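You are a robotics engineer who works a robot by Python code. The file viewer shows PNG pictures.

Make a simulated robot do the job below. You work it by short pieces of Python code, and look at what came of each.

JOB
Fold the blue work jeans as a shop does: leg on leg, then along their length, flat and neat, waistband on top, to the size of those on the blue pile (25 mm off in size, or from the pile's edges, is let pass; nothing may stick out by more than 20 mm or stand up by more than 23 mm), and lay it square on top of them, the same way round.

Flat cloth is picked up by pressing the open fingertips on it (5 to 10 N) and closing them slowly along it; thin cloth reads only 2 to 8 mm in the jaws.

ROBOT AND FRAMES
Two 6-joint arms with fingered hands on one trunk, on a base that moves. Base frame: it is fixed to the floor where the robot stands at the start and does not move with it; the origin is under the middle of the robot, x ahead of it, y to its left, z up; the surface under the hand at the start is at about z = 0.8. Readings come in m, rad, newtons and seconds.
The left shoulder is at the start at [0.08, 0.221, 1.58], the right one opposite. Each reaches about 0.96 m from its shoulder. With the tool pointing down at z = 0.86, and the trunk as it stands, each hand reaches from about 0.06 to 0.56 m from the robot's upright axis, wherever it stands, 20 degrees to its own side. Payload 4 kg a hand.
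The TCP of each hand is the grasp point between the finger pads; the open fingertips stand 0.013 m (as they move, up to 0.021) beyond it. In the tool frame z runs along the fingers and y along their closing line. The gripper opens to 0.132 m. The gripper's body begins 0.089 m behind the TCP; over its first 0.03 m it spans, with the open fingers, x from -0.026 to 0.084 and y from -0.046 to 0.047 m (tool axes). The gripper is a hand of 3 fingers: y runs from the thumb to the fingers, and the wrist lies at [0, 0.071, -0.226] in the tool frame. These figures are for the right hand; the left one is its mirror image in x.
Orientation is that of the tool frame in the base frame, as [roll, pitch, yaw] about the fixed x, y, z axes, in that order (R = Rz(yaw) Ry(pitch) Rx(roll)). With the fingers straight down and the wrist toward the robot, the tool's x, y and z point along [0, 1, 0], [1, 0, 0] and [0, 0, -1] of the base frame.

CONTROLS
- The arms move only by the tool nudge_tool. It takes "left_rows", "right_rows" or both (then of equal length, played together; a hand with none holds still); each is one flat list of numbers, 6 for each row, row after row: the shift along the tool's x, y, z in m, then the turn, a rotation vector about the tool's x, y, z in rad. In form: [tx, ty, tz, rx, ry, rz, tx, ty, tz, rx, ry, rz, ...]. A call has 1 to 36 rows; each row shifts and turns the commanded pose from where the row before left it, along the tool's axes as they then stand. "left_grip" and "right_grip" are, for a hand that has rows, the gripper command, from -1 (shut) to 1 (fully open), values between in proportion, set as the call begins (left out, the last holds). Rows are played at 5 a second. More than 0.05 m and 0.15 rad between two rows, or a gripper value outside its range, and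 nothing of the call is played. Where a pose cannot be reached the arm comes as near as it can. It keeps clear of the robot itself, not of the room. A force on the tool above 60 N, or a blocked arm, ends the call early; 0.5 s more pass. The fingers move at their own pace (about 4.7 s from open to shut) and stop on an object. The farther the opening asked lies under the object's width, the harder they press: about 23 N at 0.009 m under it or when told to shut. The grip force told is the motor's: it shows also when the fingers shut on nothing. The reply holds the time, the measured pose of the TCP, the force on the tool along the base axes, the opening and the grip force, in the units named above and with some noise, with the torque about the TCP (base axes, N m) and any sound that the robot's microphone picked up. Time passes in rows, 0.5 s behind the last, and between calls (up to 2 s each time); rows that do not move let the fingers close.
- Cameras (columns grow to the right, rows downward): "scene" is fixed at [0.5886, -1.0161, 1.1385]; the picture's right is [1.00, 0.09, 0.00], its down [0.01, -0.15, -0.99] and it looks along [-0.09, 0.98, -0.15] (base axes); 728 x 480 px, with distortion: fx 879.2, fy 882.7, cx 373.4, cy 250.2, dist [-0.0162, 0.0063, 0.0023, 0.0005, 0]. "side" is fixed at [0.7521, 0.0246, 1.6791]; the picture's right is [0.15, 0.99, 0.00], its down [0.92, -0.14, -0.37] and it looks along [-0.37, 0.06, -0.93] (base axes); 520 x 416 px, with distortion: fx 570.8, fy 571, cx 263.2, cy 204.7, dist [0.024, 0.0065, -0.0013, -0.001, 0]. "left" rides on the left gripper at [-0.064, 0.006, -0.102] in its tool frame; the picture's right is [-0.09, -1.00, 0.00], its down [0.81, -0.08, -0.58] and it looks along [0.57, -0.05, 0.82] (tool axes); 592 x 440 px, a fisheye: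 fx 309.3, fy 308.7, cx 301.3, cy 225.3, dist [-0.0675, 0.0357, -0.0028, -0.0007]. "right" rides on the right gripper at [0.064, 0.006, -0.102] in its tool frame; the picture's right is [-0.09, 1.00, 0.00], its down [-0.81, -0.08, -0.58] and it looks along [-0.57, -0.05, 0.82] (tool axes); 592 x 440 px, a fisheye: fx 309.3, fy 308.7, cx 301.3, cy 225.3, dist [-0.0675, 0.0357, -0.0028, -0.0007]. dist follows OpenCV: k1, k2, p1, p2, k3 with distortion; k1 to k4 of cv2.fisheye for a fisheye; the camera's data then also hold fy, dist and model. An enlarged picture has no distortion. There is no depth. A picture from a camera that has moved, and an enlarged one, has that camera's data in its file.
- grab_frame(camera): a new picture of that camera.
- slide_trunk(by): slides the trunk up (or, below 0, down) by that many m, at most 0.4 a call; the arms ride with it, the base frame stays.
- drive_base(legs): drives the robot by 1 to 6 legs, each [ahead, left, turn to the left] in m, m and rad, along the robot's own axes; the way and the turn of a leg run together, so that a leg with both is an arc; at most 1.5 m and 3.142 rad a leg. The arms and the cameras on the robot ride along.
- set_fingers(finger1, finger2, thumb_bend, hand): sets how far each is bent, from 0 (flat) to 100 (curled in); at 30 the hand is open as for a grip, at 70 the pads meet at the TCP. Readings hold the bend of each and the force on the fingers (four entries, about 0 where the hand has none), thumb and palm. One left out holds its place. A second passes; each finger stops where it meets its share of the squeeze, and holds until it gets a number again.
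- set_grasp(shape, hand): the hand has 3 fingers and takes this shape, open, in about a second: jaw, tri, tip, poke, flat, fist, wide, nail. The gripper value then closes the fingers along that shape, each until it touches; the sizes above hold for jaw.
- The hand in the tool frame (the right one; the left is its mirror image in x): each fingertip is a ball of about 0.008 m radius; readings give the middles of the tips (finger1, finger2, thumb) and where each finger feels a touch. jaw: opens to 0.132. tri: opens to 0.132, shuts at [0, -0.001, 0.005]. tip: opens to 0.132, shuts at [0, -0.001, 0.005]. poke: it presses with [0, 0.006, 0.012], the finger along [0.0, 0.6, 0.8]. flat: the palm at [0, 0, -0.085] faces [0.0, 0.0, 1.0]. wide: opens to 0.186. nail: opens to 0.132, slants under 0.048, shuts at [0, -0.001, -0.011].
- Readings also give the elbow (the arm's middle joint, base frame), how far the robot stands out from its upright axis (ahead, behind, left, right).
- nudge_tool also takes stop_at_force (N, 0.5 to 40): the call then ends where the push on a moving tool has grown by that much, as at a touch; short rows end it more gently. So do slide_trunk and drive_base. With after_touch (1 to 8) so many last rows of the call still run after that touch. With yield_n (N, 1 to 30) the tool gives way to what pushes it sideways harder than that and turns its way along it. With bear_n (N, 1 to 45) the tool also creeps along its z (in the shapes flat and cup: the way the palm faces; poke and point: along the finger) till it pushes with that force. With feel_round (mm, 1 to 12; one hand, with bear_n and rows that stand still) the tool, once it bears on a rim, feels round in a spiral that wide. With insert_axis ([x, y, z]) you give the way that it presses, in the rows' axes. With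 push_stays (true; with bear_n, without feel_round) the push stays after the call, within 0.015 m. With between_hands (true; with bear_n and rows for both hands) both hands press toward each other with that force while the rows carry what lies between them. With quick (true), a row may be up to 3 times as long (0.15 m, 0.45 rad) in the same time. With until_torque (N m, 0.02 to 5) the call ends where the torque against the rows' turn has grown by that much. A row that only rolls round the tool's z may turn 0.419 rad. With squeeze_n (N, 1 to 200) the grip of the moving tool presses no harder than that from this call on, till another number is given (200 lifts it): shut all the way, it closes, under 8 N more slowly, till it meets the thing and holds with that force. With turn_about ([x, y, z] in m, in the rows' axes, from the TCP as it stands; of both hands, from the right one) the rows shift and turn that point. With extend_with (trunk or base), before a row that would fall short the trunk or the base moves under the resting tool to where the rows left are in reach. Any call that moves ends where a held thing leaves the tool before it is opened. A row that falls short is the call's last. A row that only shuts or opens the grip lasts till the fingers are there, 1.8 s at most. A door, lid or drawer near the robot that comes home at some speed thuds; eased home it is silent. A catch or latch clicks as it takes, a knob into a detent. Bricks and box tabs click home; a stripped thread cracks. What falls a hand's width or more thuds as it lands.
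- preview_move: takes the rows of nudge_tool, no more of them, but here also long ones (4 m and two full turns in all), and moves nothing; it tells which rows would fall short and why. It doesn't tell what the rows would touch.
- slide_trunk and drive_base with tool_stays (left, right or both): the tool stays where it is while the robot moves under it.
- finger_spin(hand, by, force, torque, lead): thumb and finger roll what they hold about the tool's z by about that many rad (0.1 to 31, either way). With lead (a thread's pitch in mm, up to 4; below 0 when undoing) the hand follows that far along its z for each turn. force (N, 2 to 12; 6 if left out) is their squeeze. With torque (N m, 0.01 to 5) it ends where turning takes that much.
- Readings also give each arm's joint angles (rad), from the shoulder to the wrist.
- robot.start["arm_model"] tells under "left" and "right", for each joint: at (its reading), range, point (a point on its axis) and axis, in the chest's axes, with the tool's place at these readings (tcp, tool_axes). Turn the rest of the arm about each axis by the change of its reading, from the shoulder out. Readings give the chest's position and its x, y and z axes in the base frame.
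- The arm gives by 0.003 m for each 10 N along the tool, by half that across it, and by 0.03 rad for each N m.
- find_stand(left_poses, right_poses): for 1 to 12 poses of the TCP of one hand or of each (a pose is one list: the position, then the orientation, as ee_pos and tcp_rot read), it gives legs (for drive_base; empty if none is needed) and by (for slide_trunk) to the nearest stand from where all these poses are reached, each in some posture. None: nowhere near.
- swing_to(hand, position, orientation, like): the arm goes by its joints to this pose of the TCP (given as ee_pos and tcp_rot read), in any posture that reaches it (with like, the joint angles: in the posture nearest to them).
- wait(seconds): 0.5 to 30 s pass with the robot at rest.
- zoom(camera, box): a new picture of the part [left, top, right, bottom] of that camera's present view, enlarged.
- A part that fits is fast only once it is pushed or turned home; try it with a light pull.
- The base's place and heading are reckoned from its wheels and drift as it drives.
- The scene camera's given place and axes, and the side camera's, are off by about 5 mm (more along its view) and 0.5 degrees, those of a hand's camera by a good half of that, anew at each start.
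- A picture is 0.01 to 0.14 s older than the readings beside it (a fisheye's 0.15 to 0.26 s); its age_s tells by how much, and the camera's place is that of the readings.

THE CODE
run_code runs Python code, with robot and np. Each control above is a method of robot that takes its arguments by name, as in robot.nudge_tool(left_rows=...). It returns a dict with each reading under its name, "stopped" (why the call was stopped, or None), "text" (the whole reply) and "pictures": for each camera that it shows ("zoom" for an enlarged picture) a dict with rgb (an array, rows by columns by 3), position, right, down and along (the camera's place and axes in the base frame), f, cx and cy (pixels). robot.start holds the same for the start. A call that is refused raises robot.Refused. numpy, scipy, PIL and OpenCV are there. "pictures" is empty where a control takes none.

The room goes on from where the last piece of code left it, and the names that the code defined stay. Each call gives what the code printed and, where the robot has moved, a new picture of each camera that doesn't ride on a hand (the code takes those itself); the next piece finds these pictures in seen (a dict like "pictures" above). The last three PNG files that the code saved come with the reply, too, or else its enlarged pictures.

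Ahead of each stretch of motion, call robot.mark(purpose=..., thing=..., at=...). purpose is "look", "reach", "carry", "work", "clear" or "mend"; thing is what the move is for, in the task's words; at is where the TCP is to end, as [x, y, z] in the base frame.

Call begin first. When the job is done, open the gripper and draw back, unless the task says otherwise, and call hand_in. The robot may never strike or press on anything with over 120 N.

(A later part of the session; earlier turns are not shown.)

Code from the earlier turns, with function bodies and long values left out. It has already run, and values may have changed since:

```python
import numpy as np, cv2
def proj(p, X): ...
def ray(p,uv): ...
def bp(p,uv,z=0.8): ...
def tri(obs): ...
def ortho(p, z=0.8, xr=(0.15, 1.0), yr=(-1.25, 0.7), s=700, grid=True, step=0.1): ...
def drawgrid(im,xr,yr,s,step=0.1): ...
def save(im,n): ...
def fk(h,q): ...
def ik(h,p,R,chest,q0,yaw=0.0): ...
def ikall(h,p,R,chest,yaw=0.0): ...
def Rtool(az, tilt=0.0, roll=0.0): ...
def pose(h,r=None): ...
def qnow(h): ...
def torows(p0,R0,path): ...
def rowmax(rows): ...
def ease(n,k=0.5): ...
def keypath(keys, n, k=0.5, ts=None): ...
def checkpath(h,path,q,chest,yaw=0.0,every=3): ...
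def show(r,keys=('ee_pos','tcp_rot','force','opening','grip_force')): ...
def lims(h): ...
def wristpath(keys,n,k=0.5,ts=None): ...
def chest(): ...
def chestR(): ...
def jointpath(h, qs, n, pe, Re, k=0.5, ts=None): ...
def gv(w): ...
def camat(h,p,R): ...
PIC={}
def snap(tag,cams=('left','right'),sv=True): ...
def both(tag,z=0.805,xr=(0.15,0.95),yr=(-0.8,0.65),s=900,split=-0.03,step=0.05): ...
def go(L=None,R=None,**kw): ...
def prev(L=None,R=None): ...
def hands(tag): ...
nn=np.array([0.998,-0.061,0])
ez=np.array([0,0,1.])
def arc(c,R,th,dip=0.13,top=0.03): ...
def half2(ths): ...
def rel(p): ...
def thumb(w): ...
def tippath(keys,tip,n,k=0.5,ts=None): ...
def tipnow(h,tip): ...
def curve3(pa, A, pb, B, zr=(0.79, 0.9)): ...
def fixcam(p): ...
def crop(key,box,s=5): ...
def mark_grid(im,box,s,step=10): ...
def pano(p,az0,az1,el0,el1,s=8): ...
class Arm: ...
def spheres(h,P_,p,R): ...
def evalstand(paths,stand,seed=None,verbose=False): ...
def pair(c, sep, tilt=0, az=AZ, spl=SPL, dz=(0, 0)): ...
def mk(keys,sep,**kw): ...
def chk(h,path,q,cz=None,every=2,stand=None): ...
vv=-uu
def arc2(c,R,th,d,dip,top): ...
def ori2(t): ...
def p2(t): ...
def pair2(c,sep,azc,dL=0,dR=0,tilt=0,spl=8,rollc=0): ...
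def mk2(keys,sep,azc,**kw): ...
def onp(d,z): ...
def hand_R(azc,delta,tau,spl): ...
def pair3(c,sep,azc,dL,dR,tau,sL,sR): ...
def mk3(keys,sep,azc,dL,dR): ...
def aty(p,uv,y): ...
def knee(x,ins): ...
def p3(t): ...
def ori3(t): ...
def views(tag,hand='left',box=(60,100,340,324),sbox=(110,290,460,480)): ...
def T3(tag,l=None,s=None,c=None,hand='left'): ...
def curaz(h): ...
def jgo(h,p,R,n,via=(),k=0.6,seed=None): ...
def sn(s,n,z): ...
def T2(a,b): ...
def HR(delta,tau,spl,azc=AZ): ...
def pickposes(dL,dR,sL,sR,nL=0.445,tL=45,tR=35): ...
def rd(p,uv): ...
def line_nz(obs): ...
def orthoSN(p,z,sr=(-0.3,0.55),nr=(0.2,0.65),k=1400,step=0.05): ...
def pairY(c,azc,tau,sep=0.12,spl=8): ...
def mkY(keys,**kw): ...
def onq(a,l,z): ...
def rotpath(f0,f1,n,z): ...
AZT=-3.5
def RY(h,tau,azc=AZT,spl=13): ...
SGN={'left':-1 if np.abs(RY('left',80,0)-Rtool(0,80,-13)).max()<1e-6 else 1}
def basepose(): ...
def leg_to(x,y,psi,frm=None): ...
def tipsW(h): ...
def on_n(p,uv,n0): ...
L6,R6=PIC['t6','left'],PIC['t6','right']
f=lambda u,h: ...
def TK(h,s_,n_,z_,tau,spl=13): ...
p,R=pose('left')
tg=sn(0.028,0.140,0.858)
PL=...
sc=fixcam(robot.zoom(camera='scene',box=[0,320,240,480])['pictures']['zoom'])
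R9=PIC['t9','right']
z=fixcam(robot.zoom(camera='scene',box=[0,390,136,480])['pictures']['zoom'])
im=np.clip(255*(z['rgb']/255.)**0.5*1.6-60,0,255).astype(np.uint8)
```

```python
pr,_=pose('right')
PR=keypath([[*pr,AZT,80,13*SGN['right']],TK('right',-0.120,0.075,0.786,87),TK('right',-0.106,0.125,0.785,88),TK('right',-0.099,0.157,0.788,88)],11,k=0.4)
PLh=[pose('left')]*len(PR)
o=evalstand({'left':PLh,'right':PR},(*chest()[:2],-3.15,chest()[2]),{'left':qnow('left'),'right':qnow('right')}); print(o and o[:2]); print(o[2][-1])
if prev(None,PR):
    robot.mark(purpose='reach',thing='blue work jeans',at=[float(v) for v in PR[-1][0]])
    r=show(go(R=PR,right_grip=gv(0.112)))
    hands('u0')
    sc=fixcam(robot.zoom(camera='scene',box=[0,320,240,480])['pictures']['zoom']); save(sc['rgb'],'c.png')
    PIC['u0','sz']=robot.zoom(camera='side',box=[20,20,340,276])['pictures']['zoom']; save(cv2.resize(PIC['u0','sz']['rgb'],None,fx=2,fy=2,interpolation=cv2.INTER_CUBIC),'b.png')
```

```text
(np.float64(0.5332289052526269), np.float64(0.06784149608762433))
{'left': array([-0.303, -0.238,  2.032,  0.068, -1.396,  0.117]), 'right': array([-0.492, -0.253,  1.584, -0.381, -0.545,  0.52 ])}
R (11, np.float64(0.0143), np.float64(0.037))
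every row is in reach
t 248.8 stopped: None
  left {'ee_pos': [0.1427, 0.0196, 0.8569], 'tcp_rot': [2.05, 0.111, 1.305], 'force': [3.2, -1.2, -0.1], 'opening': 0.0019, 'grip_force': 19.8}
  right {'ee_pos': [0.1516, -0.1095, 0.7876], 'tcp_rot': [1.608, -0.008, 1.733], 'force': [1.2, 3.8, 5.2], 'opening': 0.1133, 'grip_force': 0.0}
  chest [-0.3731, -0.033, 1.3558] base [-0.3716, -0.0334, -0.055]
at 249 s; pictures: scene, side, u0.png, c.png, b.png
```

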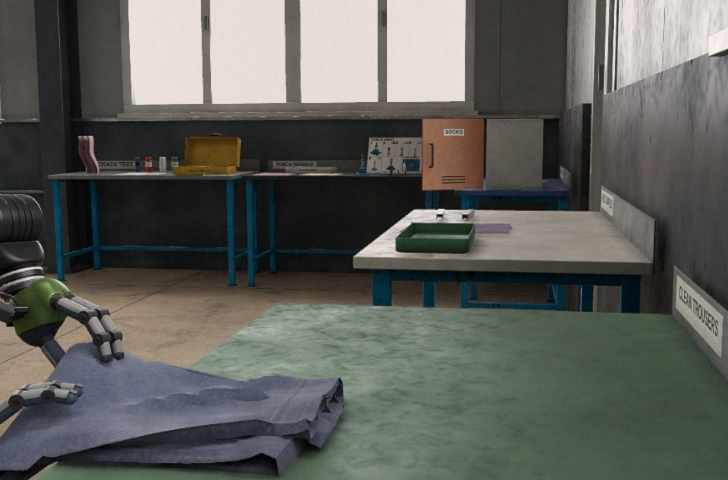

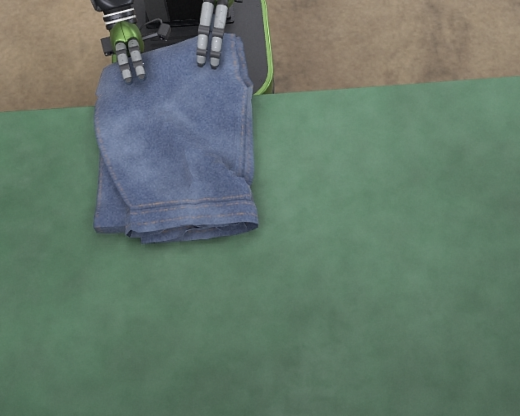

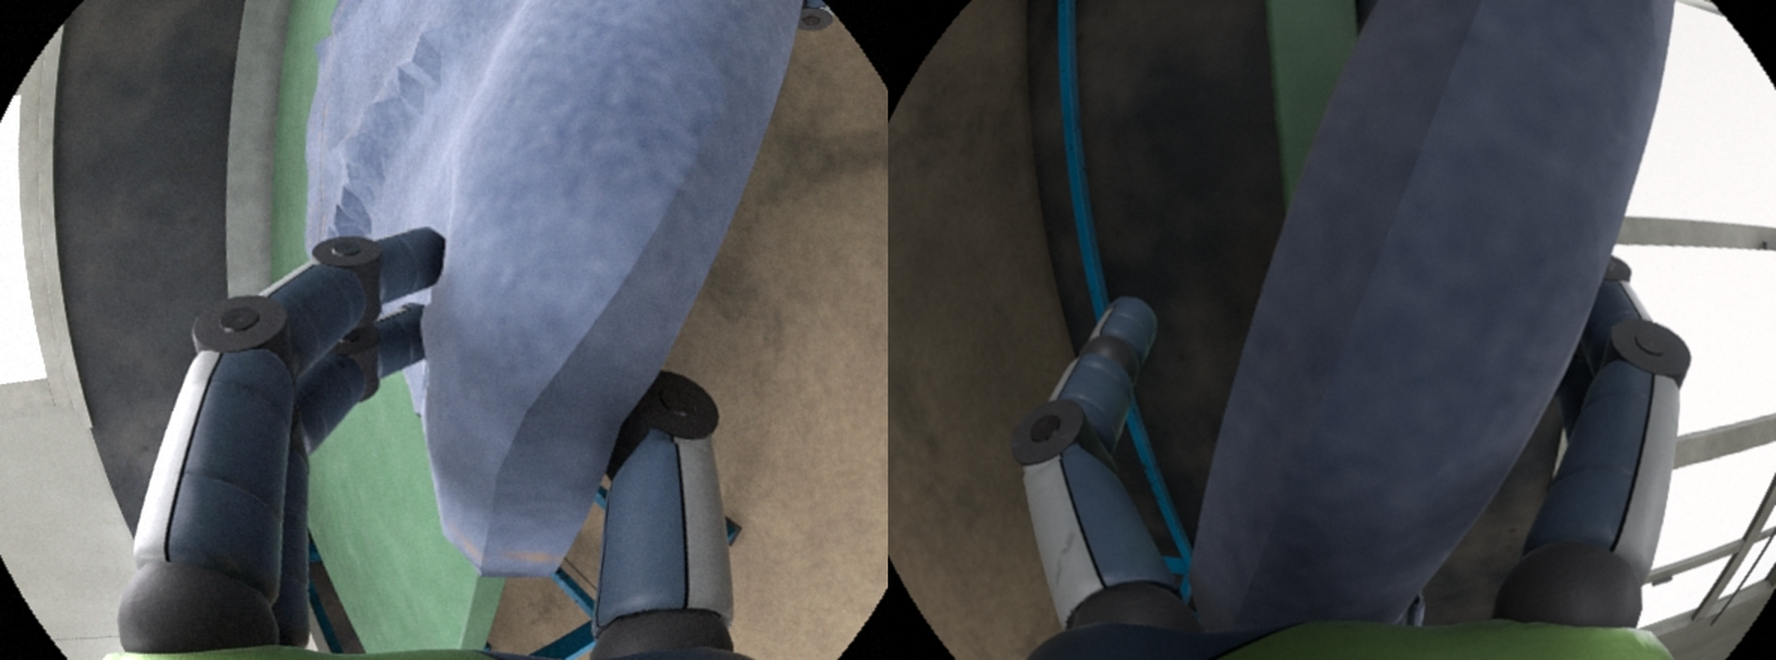

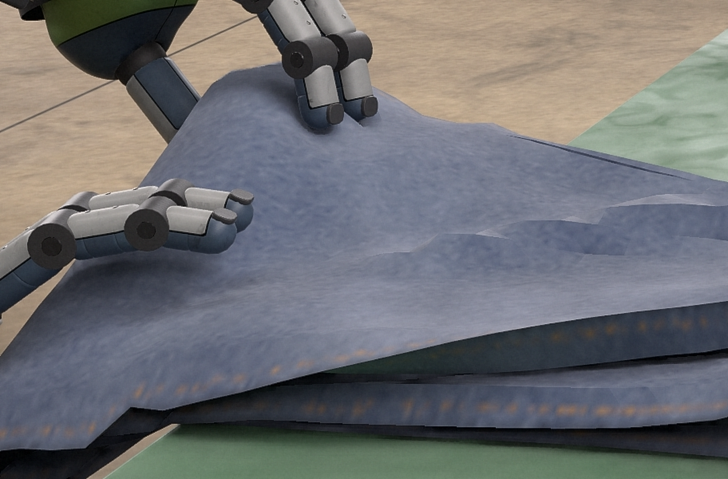

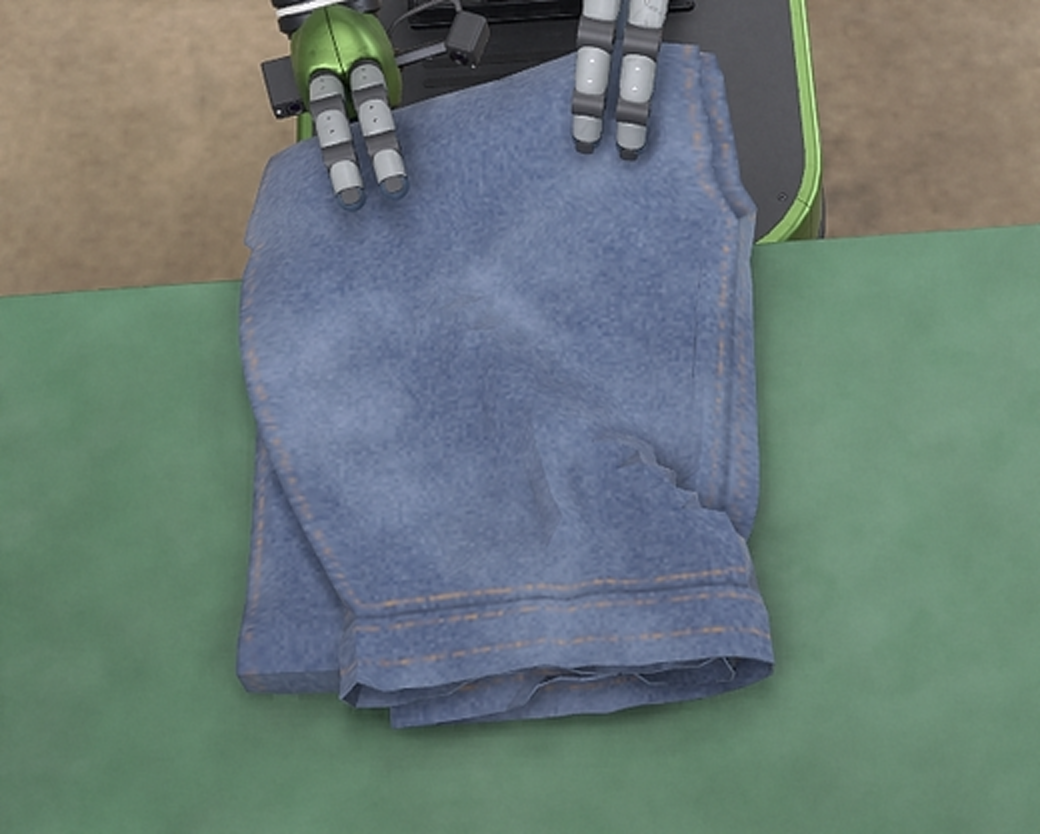

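```python
pr,_=pose('right')
tg=sn(-0.100,0.159,0.813)
PR=keypath([[*pr,AZT,88,13*SGN['right']],[*tg,AZT,85,13*SGN['right']]],14,k=0.3); PR+= [PR[-1]]*7
robot.mark(purpose='reach',thing='blue work jeans',at=[float(v) for v in tg])
r=show(go(R=PR,right_grip=-1,squeeze_n=22))
hands('u1')
sc=fixcam(robot.zoom(camera='scene',box=[0,320,240,480])['pictures']['zoom']); save(sc['rgb'],'c.png')
PIC['u1','sz']=robot.zoom(camera='side',box=[20,20,340,276])['pictures']['zoom']; save(cv2.resize(PIC['u1','sz']['rgb'],None,fx=2,fy=2,interpolation=cv2.INTER_CUBIC),'b.png')
```

```text
t 253.6 stopped: None
  left {'ee_pos': [0.143, 0.0195, 0.8567], 'tcp_rot': [2.05, 0.111, 1.305], 'force': [3.2, -1.7, -0.4], 'opening': 0.0016, 'grip_force': 19.3}
  right {'ee_pos': [0.1526, -0.1096, 0.8131], 'tcp_rot': [1.656, -0.02, 1.734], 'force': [2.7, 3.9, 7.0], 'opening': 0.0083, 'grip_force': 21.9}
  chest [-0.3731, -0.033, 1.3558] base [-0.3716, -0.0334, -0.055]
at 254 s; pictures: scene, side, u1.png, c.png, b.png
```

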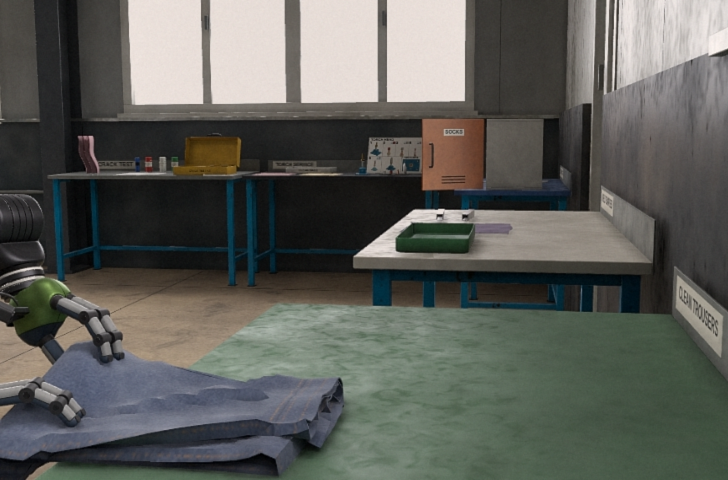

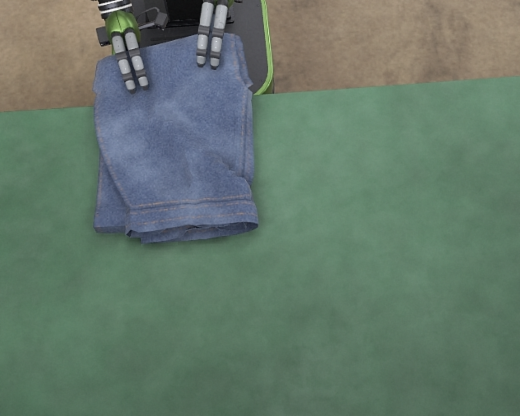

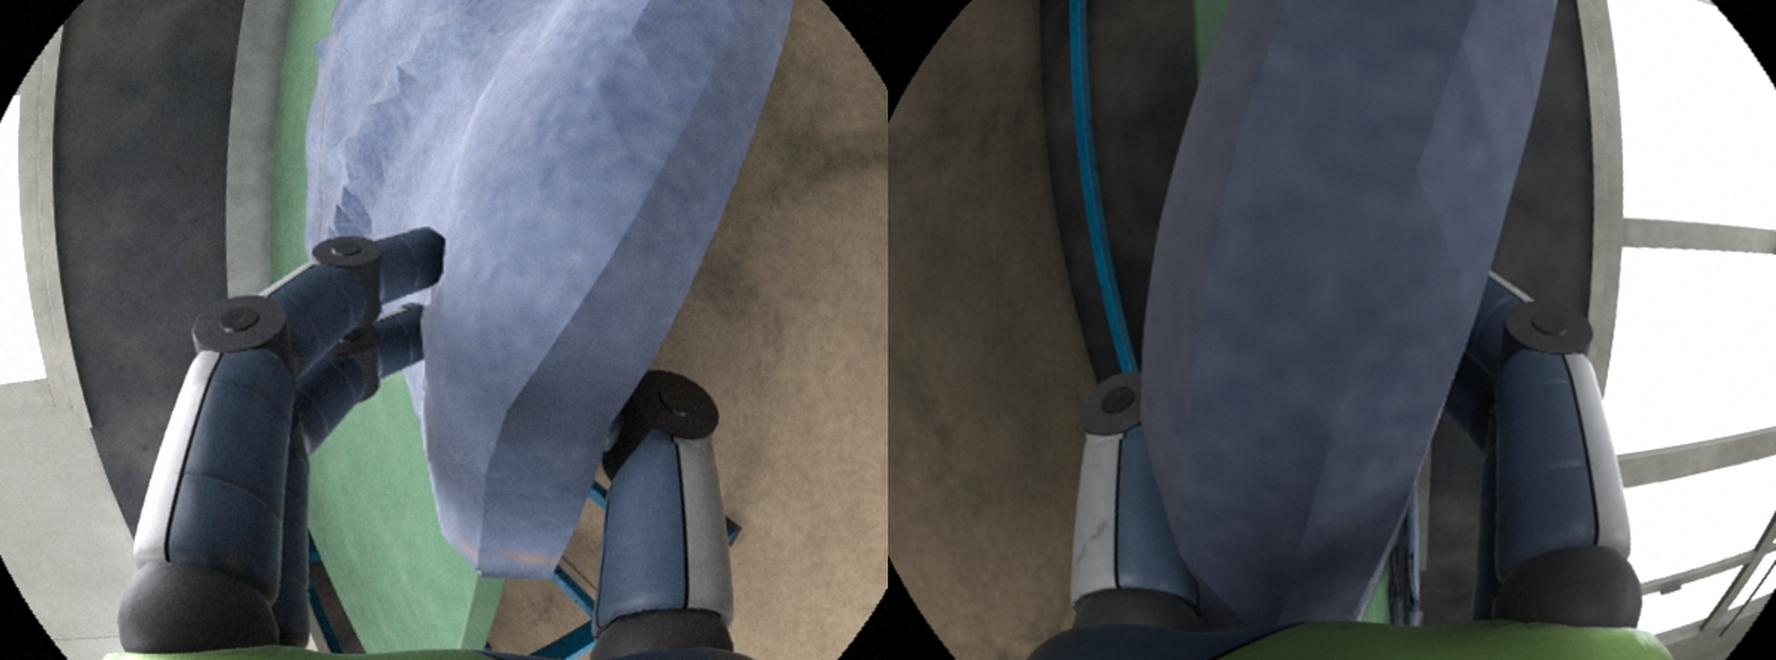

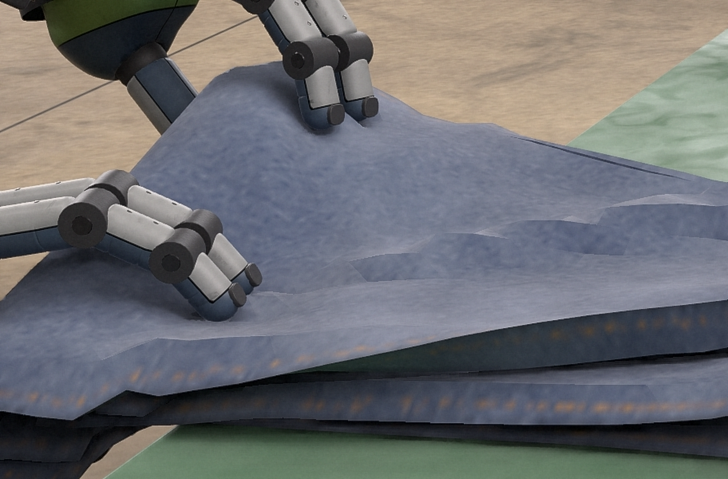

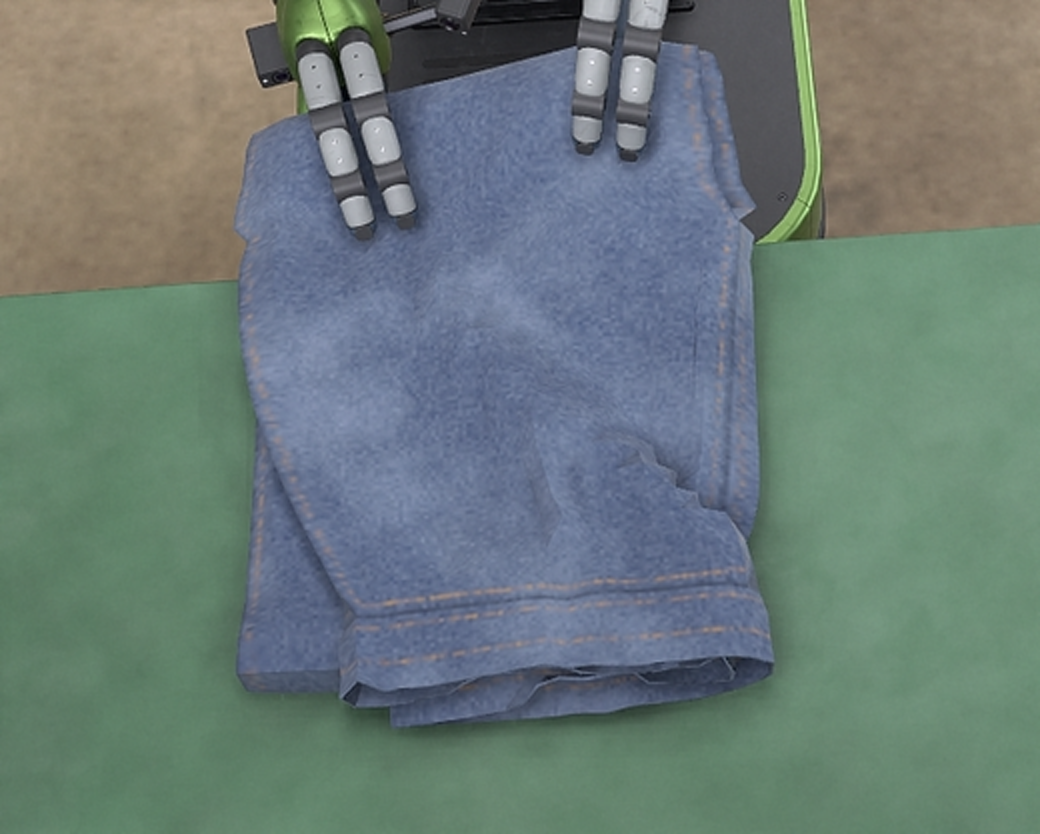

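```python
SEP,STAG=0.133,0.025
def twoY(pR,azc,tau,beta):
    # pR right TCP; beta: slope (deg above horizontal) of the line along the cloth from the right pinch back to the left pinch
    a=np.radians(azc); fw=np.array([np.cos(a),np.sin(a),0]); lf=np.array([-np.sin(a),np.cos(a),0]); b=np.radians(beta)
    pL=np.array(pR)+lf*SEP+STAG*(-fw*np.cos(b)+ez*np.sin(b))
    return [*pL,azc,tau,13*SGN['left']],[*pR,azc,tau,13*SGN['right']]
pl,_=pose('left'); pr,_=pose('right')
k1=twoY(sn(-0.104,0.19,0.868),AZT,62,25); k2=twoY(sn(-0.104,0.29,0.945),AZT,47,62)
PL=keypath([[*pl,AZT,62,13*SGN['left']],k1[0],k2[0]],16,ts=[0,1,2.2]); PR=keypath([[*pr,AZT,85,13*SGN['right']],k1[1],k2[1]],16,ts=[0,1,2.2])
print([round(float(np.linalg.norm(a[0]-b[0])),4) for a,b in zip(PL,PR)])
o=evalstand({'left':PL,'right':PR},(*chest()[:2],-3.15,chest()[2]),{'left':qnow('left'),'right':qnow('right')}); print(o and o[:2]); print(o and o[2][-1])
if prev(PL,PR):
    robot.mark(purpose='carry',thing='blue work jeans',at=[float(v) for v in PR[-1][0]+ez*0.23])
    r=show(go(PL,PR))
    hands('u2')
    sc=fixcam(robot.zoom(camera='scene',box=[0,220,400,480])['pictures']['zoom']); save(sc['rgb'],'c.png')
```

```text
[0.1359, 0.1353, 0.1348, 0.1346, 0.1346, 0.1348, 0.1351, 0.1356, 0.1358, 0.1359, 0.1357, 0.1355, 0.1353, 0.1352, 0.1353, 0.1353]
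(np.float64(0.01129462018557148), np.float64(0.0125651752462018))
{'left': array([-0.189,  0.342,  1.794,  0.166, -1.996,  0.105]), 'right': array([-0.247,  0.359,  1.698,  0.15 , -1.908,  0.156])}
L (16, np.float64(0.02), np.float64(0.041))
R (16, np.float64(0.017), np.float64(0.062))
every row is in reach
t 258.0 stopped: None
  left {'ee_pos': [0.279, 0.0121, 0.968], 'tcp_rot': [2.307, 0.15, 1.343], 'force': [1.7, -0.4, -0.6], 'opening': 0.0019, 'grip_force': 20.0}
  right {'ee_pos': [0.2832, -0.1208, 0.9444], 'tcp_rot': [2.31, -0.152, 1.681], 'force': [2.1, 1.4, 1.1], 'opening': 0.0083, 'grip_force': 22.1}
  chest [-0.3707, -0.0331, 1.3557] base [-0.3716, -0.0334, -0.055]
at 258 s; pictures: scene, side, u2.png, c.png
```

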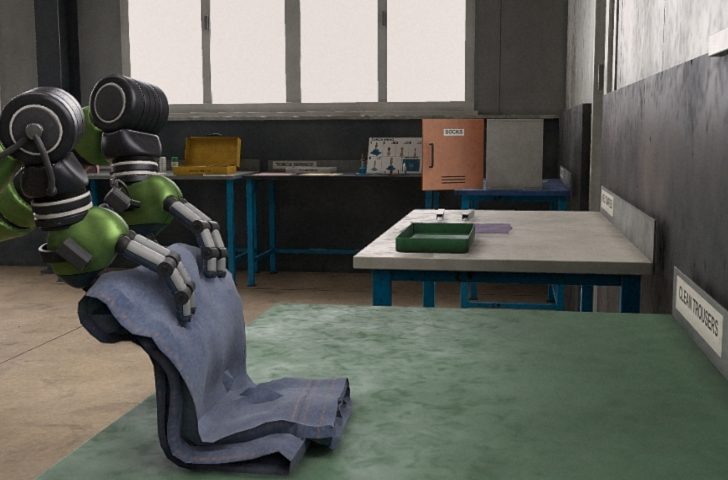

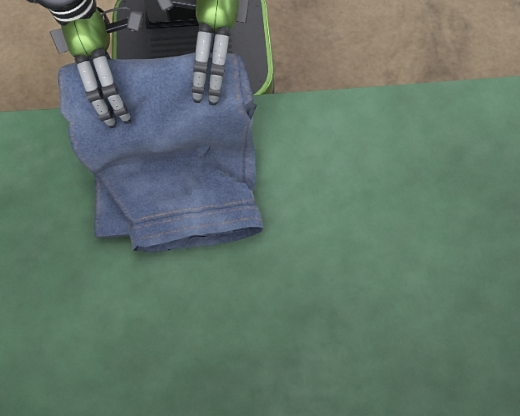

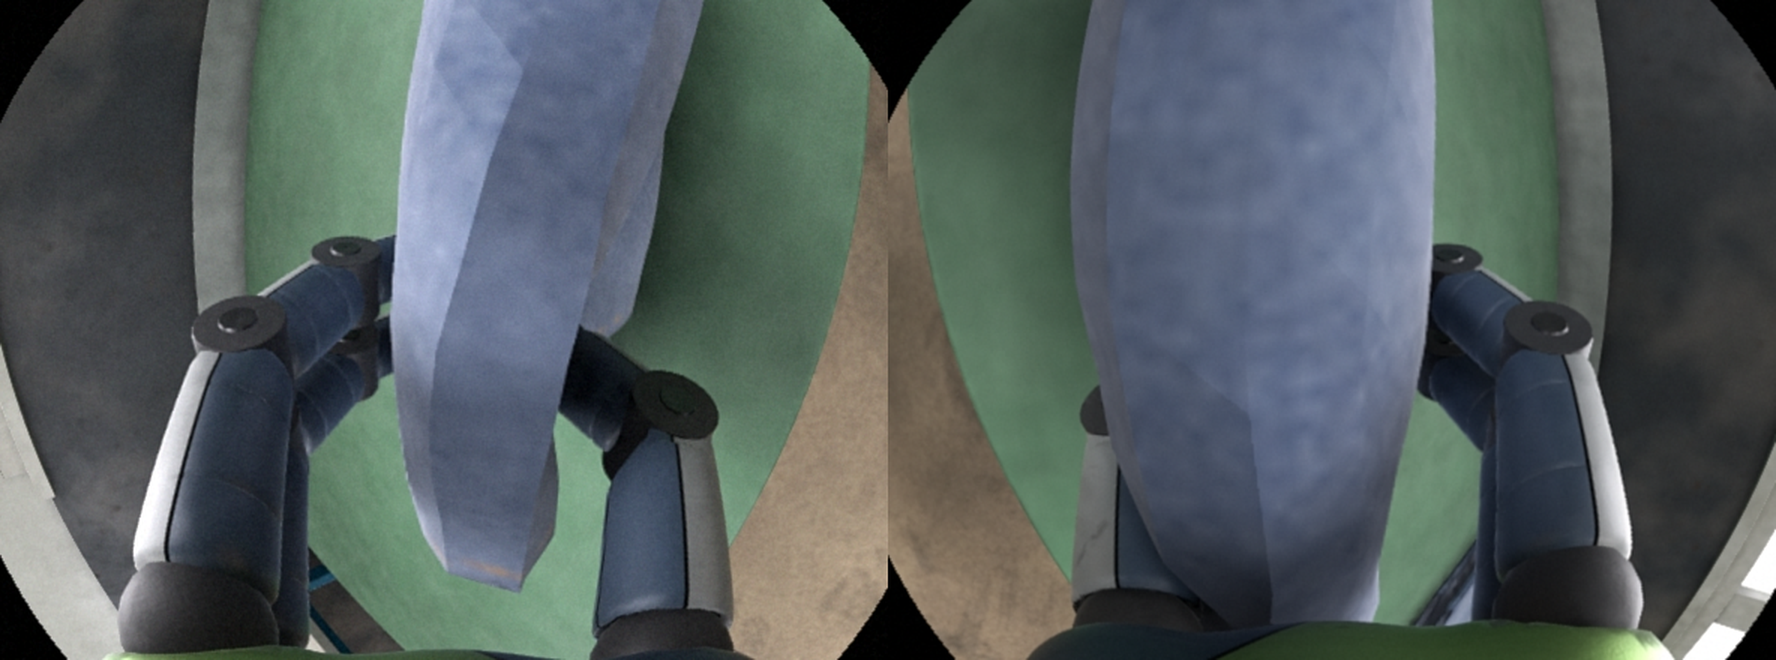

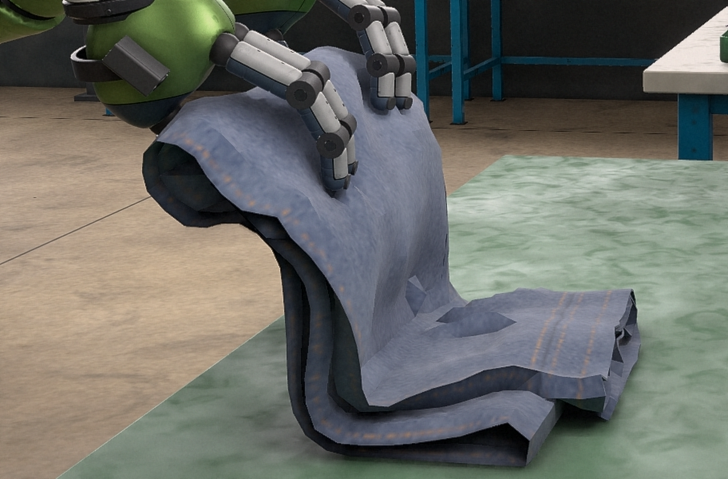

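```python
r=show(robot.slide_trunk(by=0.23))
hands('u3')
sc=fixcam(robot.zoom(camera='scene',box=[0,60,560,430])['pictures']['zoom']); PIC['u3','cz']=sc; save(cv2.resize(sc['rgb'],None,fx=1.7,fy=1.7,interpolation=cv2.INTER_CUBIC),'c.png')
PIC['u3','sz']=robot.zoom(camera='side',box=[0,0,320,256])['pictures']['zoom']; save(cv2.resize(PIC['u3','sz']['rgb'],None,fx=2,fy=2,interpolation=cv2.INTER_CUBIC),'b.png')
print(r['trunk travel left (down, up)'])
```

```text
t 261.4 stopped: None
  left {'ee_pos': [0.2796, 0.0119, 1.1969], 'tcp_rot': [2.309, 0.15, 1.343], 'force': [1.9, -0.1, -1.4], 'opening': 0.0019, 'grip_force': 20.5}
  right {'ee_pos': [0.2839, -0.1208, 1.1728], 'tcp_rot': [2.312, -0.152, 1.681], 'force': [1.9, 1.0, -1.3], 'opening': 0.0083, 'grip_force': 21.9}
  chest [-0.3691, -0.033, 1.5852] base [-0.3716, -0.0334, -0.055]
[-0.838, 0.002]
at 264 s; pictures: scene, side, u3.png, c.png, b.png
```

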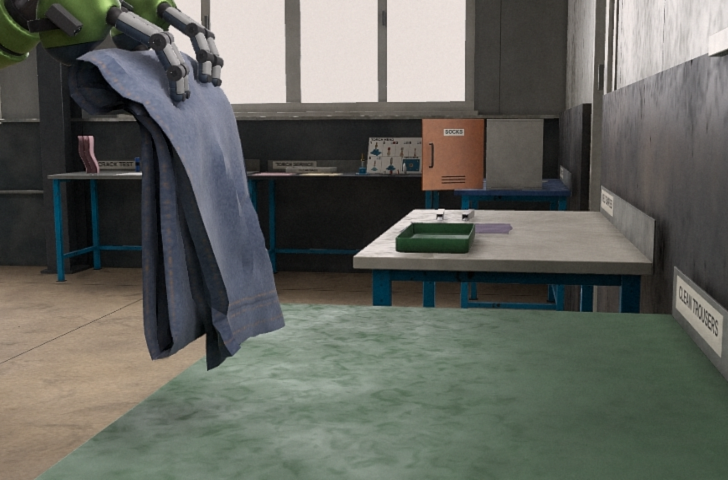

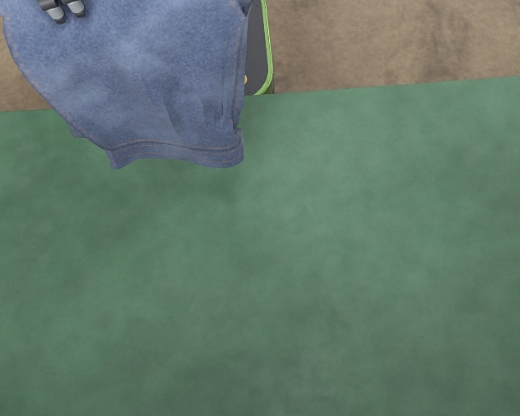

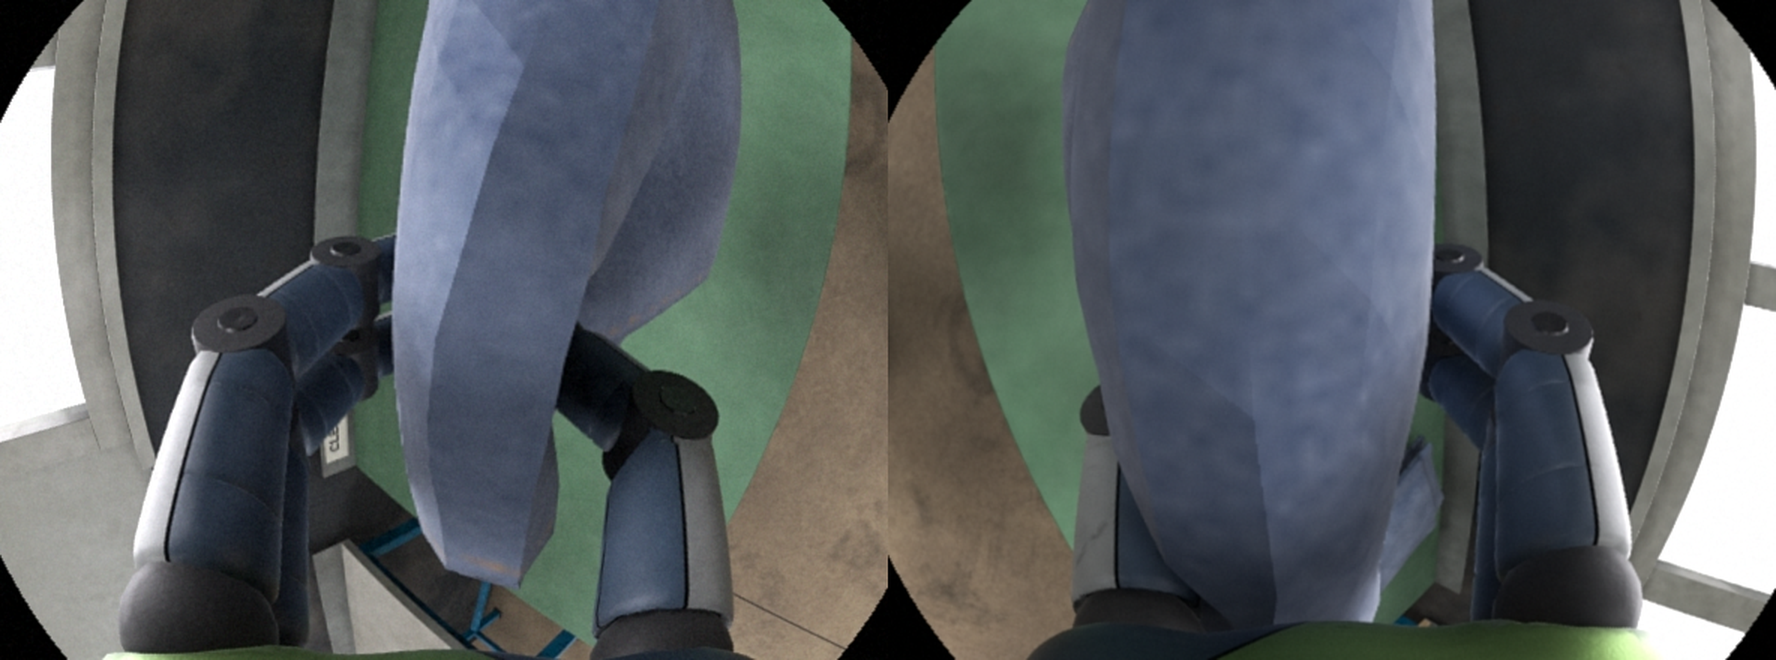

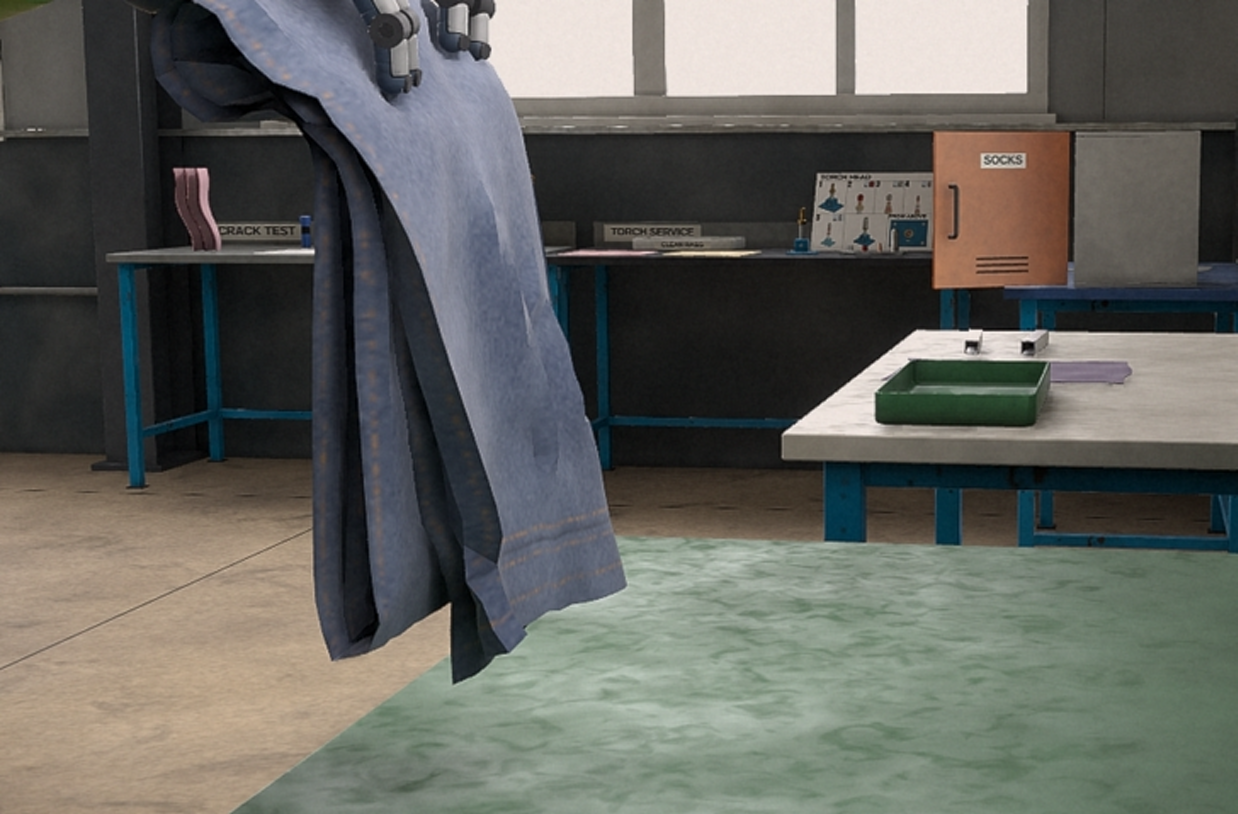

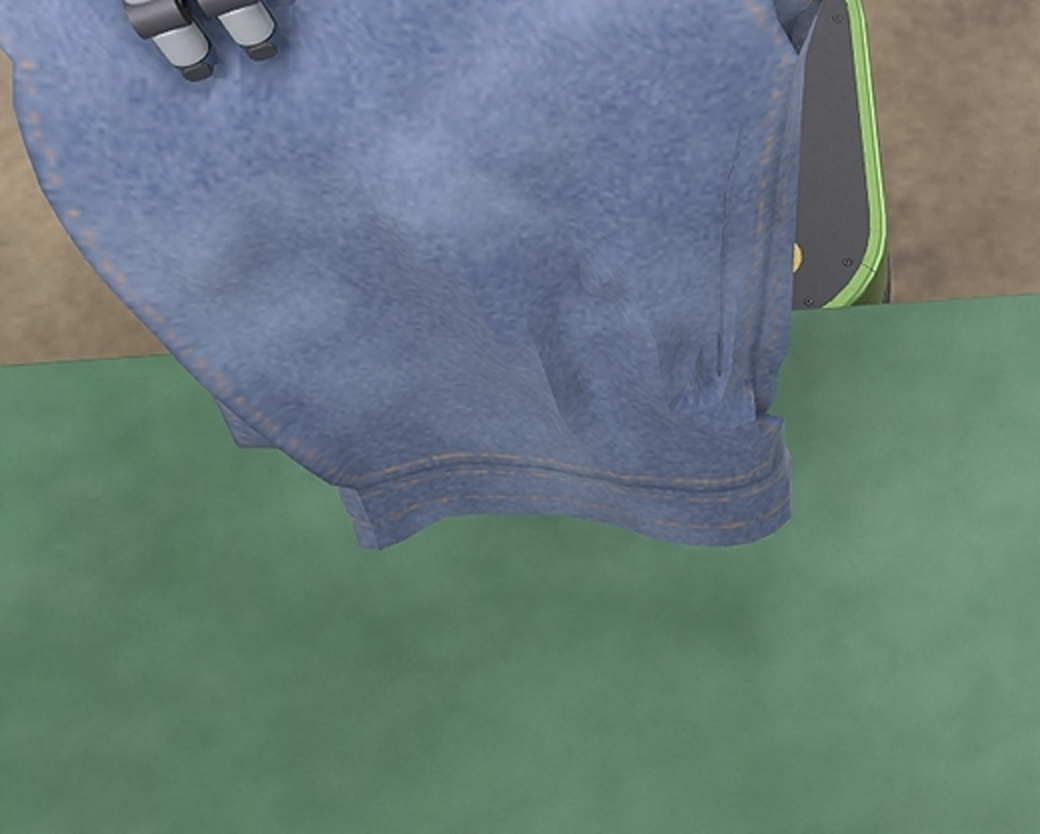

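```python
CZ=PIC['u3','cz']; SZ=PIC['u3','sz']
def T4(c,s): 
    X,e=tri([(CZ,(np.array(c)+0.5)/1.7-0.5),(SZ,(np.array(s)+0.5)/2-0.5)]); return X,np.round(e,4)
pr,_=pose('right'); pl,_=pose('left')
tipsR=tipsW('right'); print('told finger tips',tipsR[:2])
X,e=T4((398,84),(195,66)); print('seen outer finger',X,e)
DR=np.array([0.007,0.002,0])
for nm,(c_,s_) in dict(kneeR=((372,648),(238,445)),C2=((508,652),(378,549)),C2b=((523,628),(378,549)),Bloop=((626,588),(770,535))).items():
    X,e=T4(c_,s_); d=X-DR-pr; print(nm,'rel R: fwd %.3f left %.3f z %.3f'%(d@nn,d@vv,d[2]),e)
def on_s(p,uv,s0):
    d=np.ravel(ray(p,uv)); o=np.array(p['position']); return o+d*(s0-o@vv)/(d@vv)
for nm,c_,s0 in [('knee near',(333,660),-0.16),('knee far',(372,648),-0.16),('C1',(454,684),-0.09)]:
    X=on_s(CZ,(np.array(c_)+0.5)/1.7-0.5,s0); d=X-DR-pr; print(nm,'rel R: fwd %.3f left %.3f z %.3f'%(d@nn,d@vv,d[2]))
L3=PIC['u3','left']
for z0 in (0.90,0.91):
    for u in [(708,282),(740,150),(735,5)]:
        X=np.ravel(bp(L3,f(u,'l'),z0)); d=X-pr; print(z0,u,'fwd %.3f left %.3f'%(d@nn,d@vv))
```

```text
told finger tips [array([ 0.296, -0.109,  1.179]), array([ 0.297, -0.133,  1.176])]
seen outer finger [ 0.305 -0.132  1.173] [0.001 0.001]
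kneeR rel R: fwd 0.018 left -0.074 z -0.251 [0. 0.]
C2 rel R: fwd 0.064 left -0.015 z -0.268 [0.003 0.003]
C2b rel R: fwd 0.071 left -0.012 z -0.256 [0.003 0.003]
Bloop rel R: fwd 0.072 left 0.165 z -0.275 [0.001 0.001]
knee near rel R: fwd -0.007 left -0.059 z -0.261
knee far rel R: fwd 0.012 left -0.059 z -0.255
C1 rel R: fwd 0.024 left 0.011 z -0.291
0.9 (708, 282) fwd -0.011 left 0.155
0.9 (740, 150) fwd -0.019 left 0.042
0.9 (735, 5) fwd -0.009 left -0.088
0.91 (708, 282) fwd -0.013 left 0.153
0.91 (740, 150) fwd -0.021 left 0.043
0.91 (735, 5) fwd -0.011 left -0.083
at 264 s; pictures: none, as the robot has not moved
```

```python
for nm,u,z0 in [('back leg foot',(1187,511),0.0),('rail joint',(1228,516),0.2),('rail',(1185,612),0.2),('rail joint',(1228,516),0.17),('rail',(1185,612),0.17)]:
    X=np.ravel(bp(R6,f(u,'r'),z0)); print(nm,z0,'s %.3f n %.3f'%(X@vv,X@nn))
X=on_n(R6,f((1368,530),'r'),0.86); print('back leg top',X@vv,X[2])
def lnz(obs):
    A_=[];b_=[]
    for p_,uv in obs:
        d=np.ravel(ray(p_,uv)); o=np.array(p_['position'])+DR*(p_ is not PIC['t5','left'] and p_ is not PIC['t5','right']); dn=np.array([d@nn,d[2]]); dn/=np.linalg.norm(dn); m=np.array([-dn[1],dn[0]])
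        A_.append(m); b_.append(m@np.array([o@nn,o[2]]))
    x=np.linalg.lstsq(np.array(A_),np.array(b_),rcond=None)[0]; return x,np.round(np.array(A_)@x-b_,3)
L5=PIC['t5','left']
print('sill bottom/wall',lnz([(L5,f((188,150),'l')),(L6,f((179,150),'l')),(L3,f((112,150),'l'))]))
print('sill front low',lnz([(L5,f((168,150),'l')),(L6,f((165,150),'l')),(L3,f((108,150),'l'))]))
print('sill front top',lnz([(L5,f((145,150),'l')),(L6,f((151,150),'l')),(L3,f((92,150),'l'))]))
S1=PIC['u1','sz']; TR=sn(-0.100,0.159,0.813)+DR
for nm,u,z0 in [('knee R top',(240,668),0.824),('knee R bot',(247,693),0.803),('C1',(392,727),0.808),('C2',(343,698),0.83),('Bloop',(773,668),0.822),('B mid',(757,480),0.82),('band top mid',(560,668),0.838),('band bot mid',(600,712),0.808),('hip side',(240,300),0.825),('crotch',(757,235),0.845)]:
    X=np.ravel(bp(S1,(np.array(u)+0.5)/2-0.5,z0)); d=X-TR; print(nm,'fwd %.3f left %.3f'%(d@nn,d@vv))
```

```text
back leg foot 0.0 s -1.172 n 0.898
rail joint 0.2 s -1.104 n 0.844
rail 0.2 s -1.146 n 0.474
rail joint 0.17 s -1.152 n 0.889
rail 0.17 s -1.196 n 0.501
back leg top -1.1164439439216893 0.6390281692355109
sill bottom/wall (array([0.963, 1.255]), array([-0.001,  0.001,  0.   ]))
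sill front low (array([0.902, 1.263]), array([ 0., -0., -0.]))
sill front top (array([0.877, 1.287]), array([-0.,  0., -0.]))
knee R top fwd 0.256 left -0.072
knee R bot fwd 0.261 left -0.074
C1 fwd 0.287 left -0.001
C2 fwd 0.278 left -0.020
Bloop fwd 0.278 left 0.187
B mid fwd 0.175 left 0.187
band top mid fwd 0.275 left 0.085
band bot mid fwd 0.288 left 0.101
hip side fwd 0.049 left -0.076
crotch fwd 0.046 left 0.198
at 264 s; pictures: none, as the robot has not moved
```

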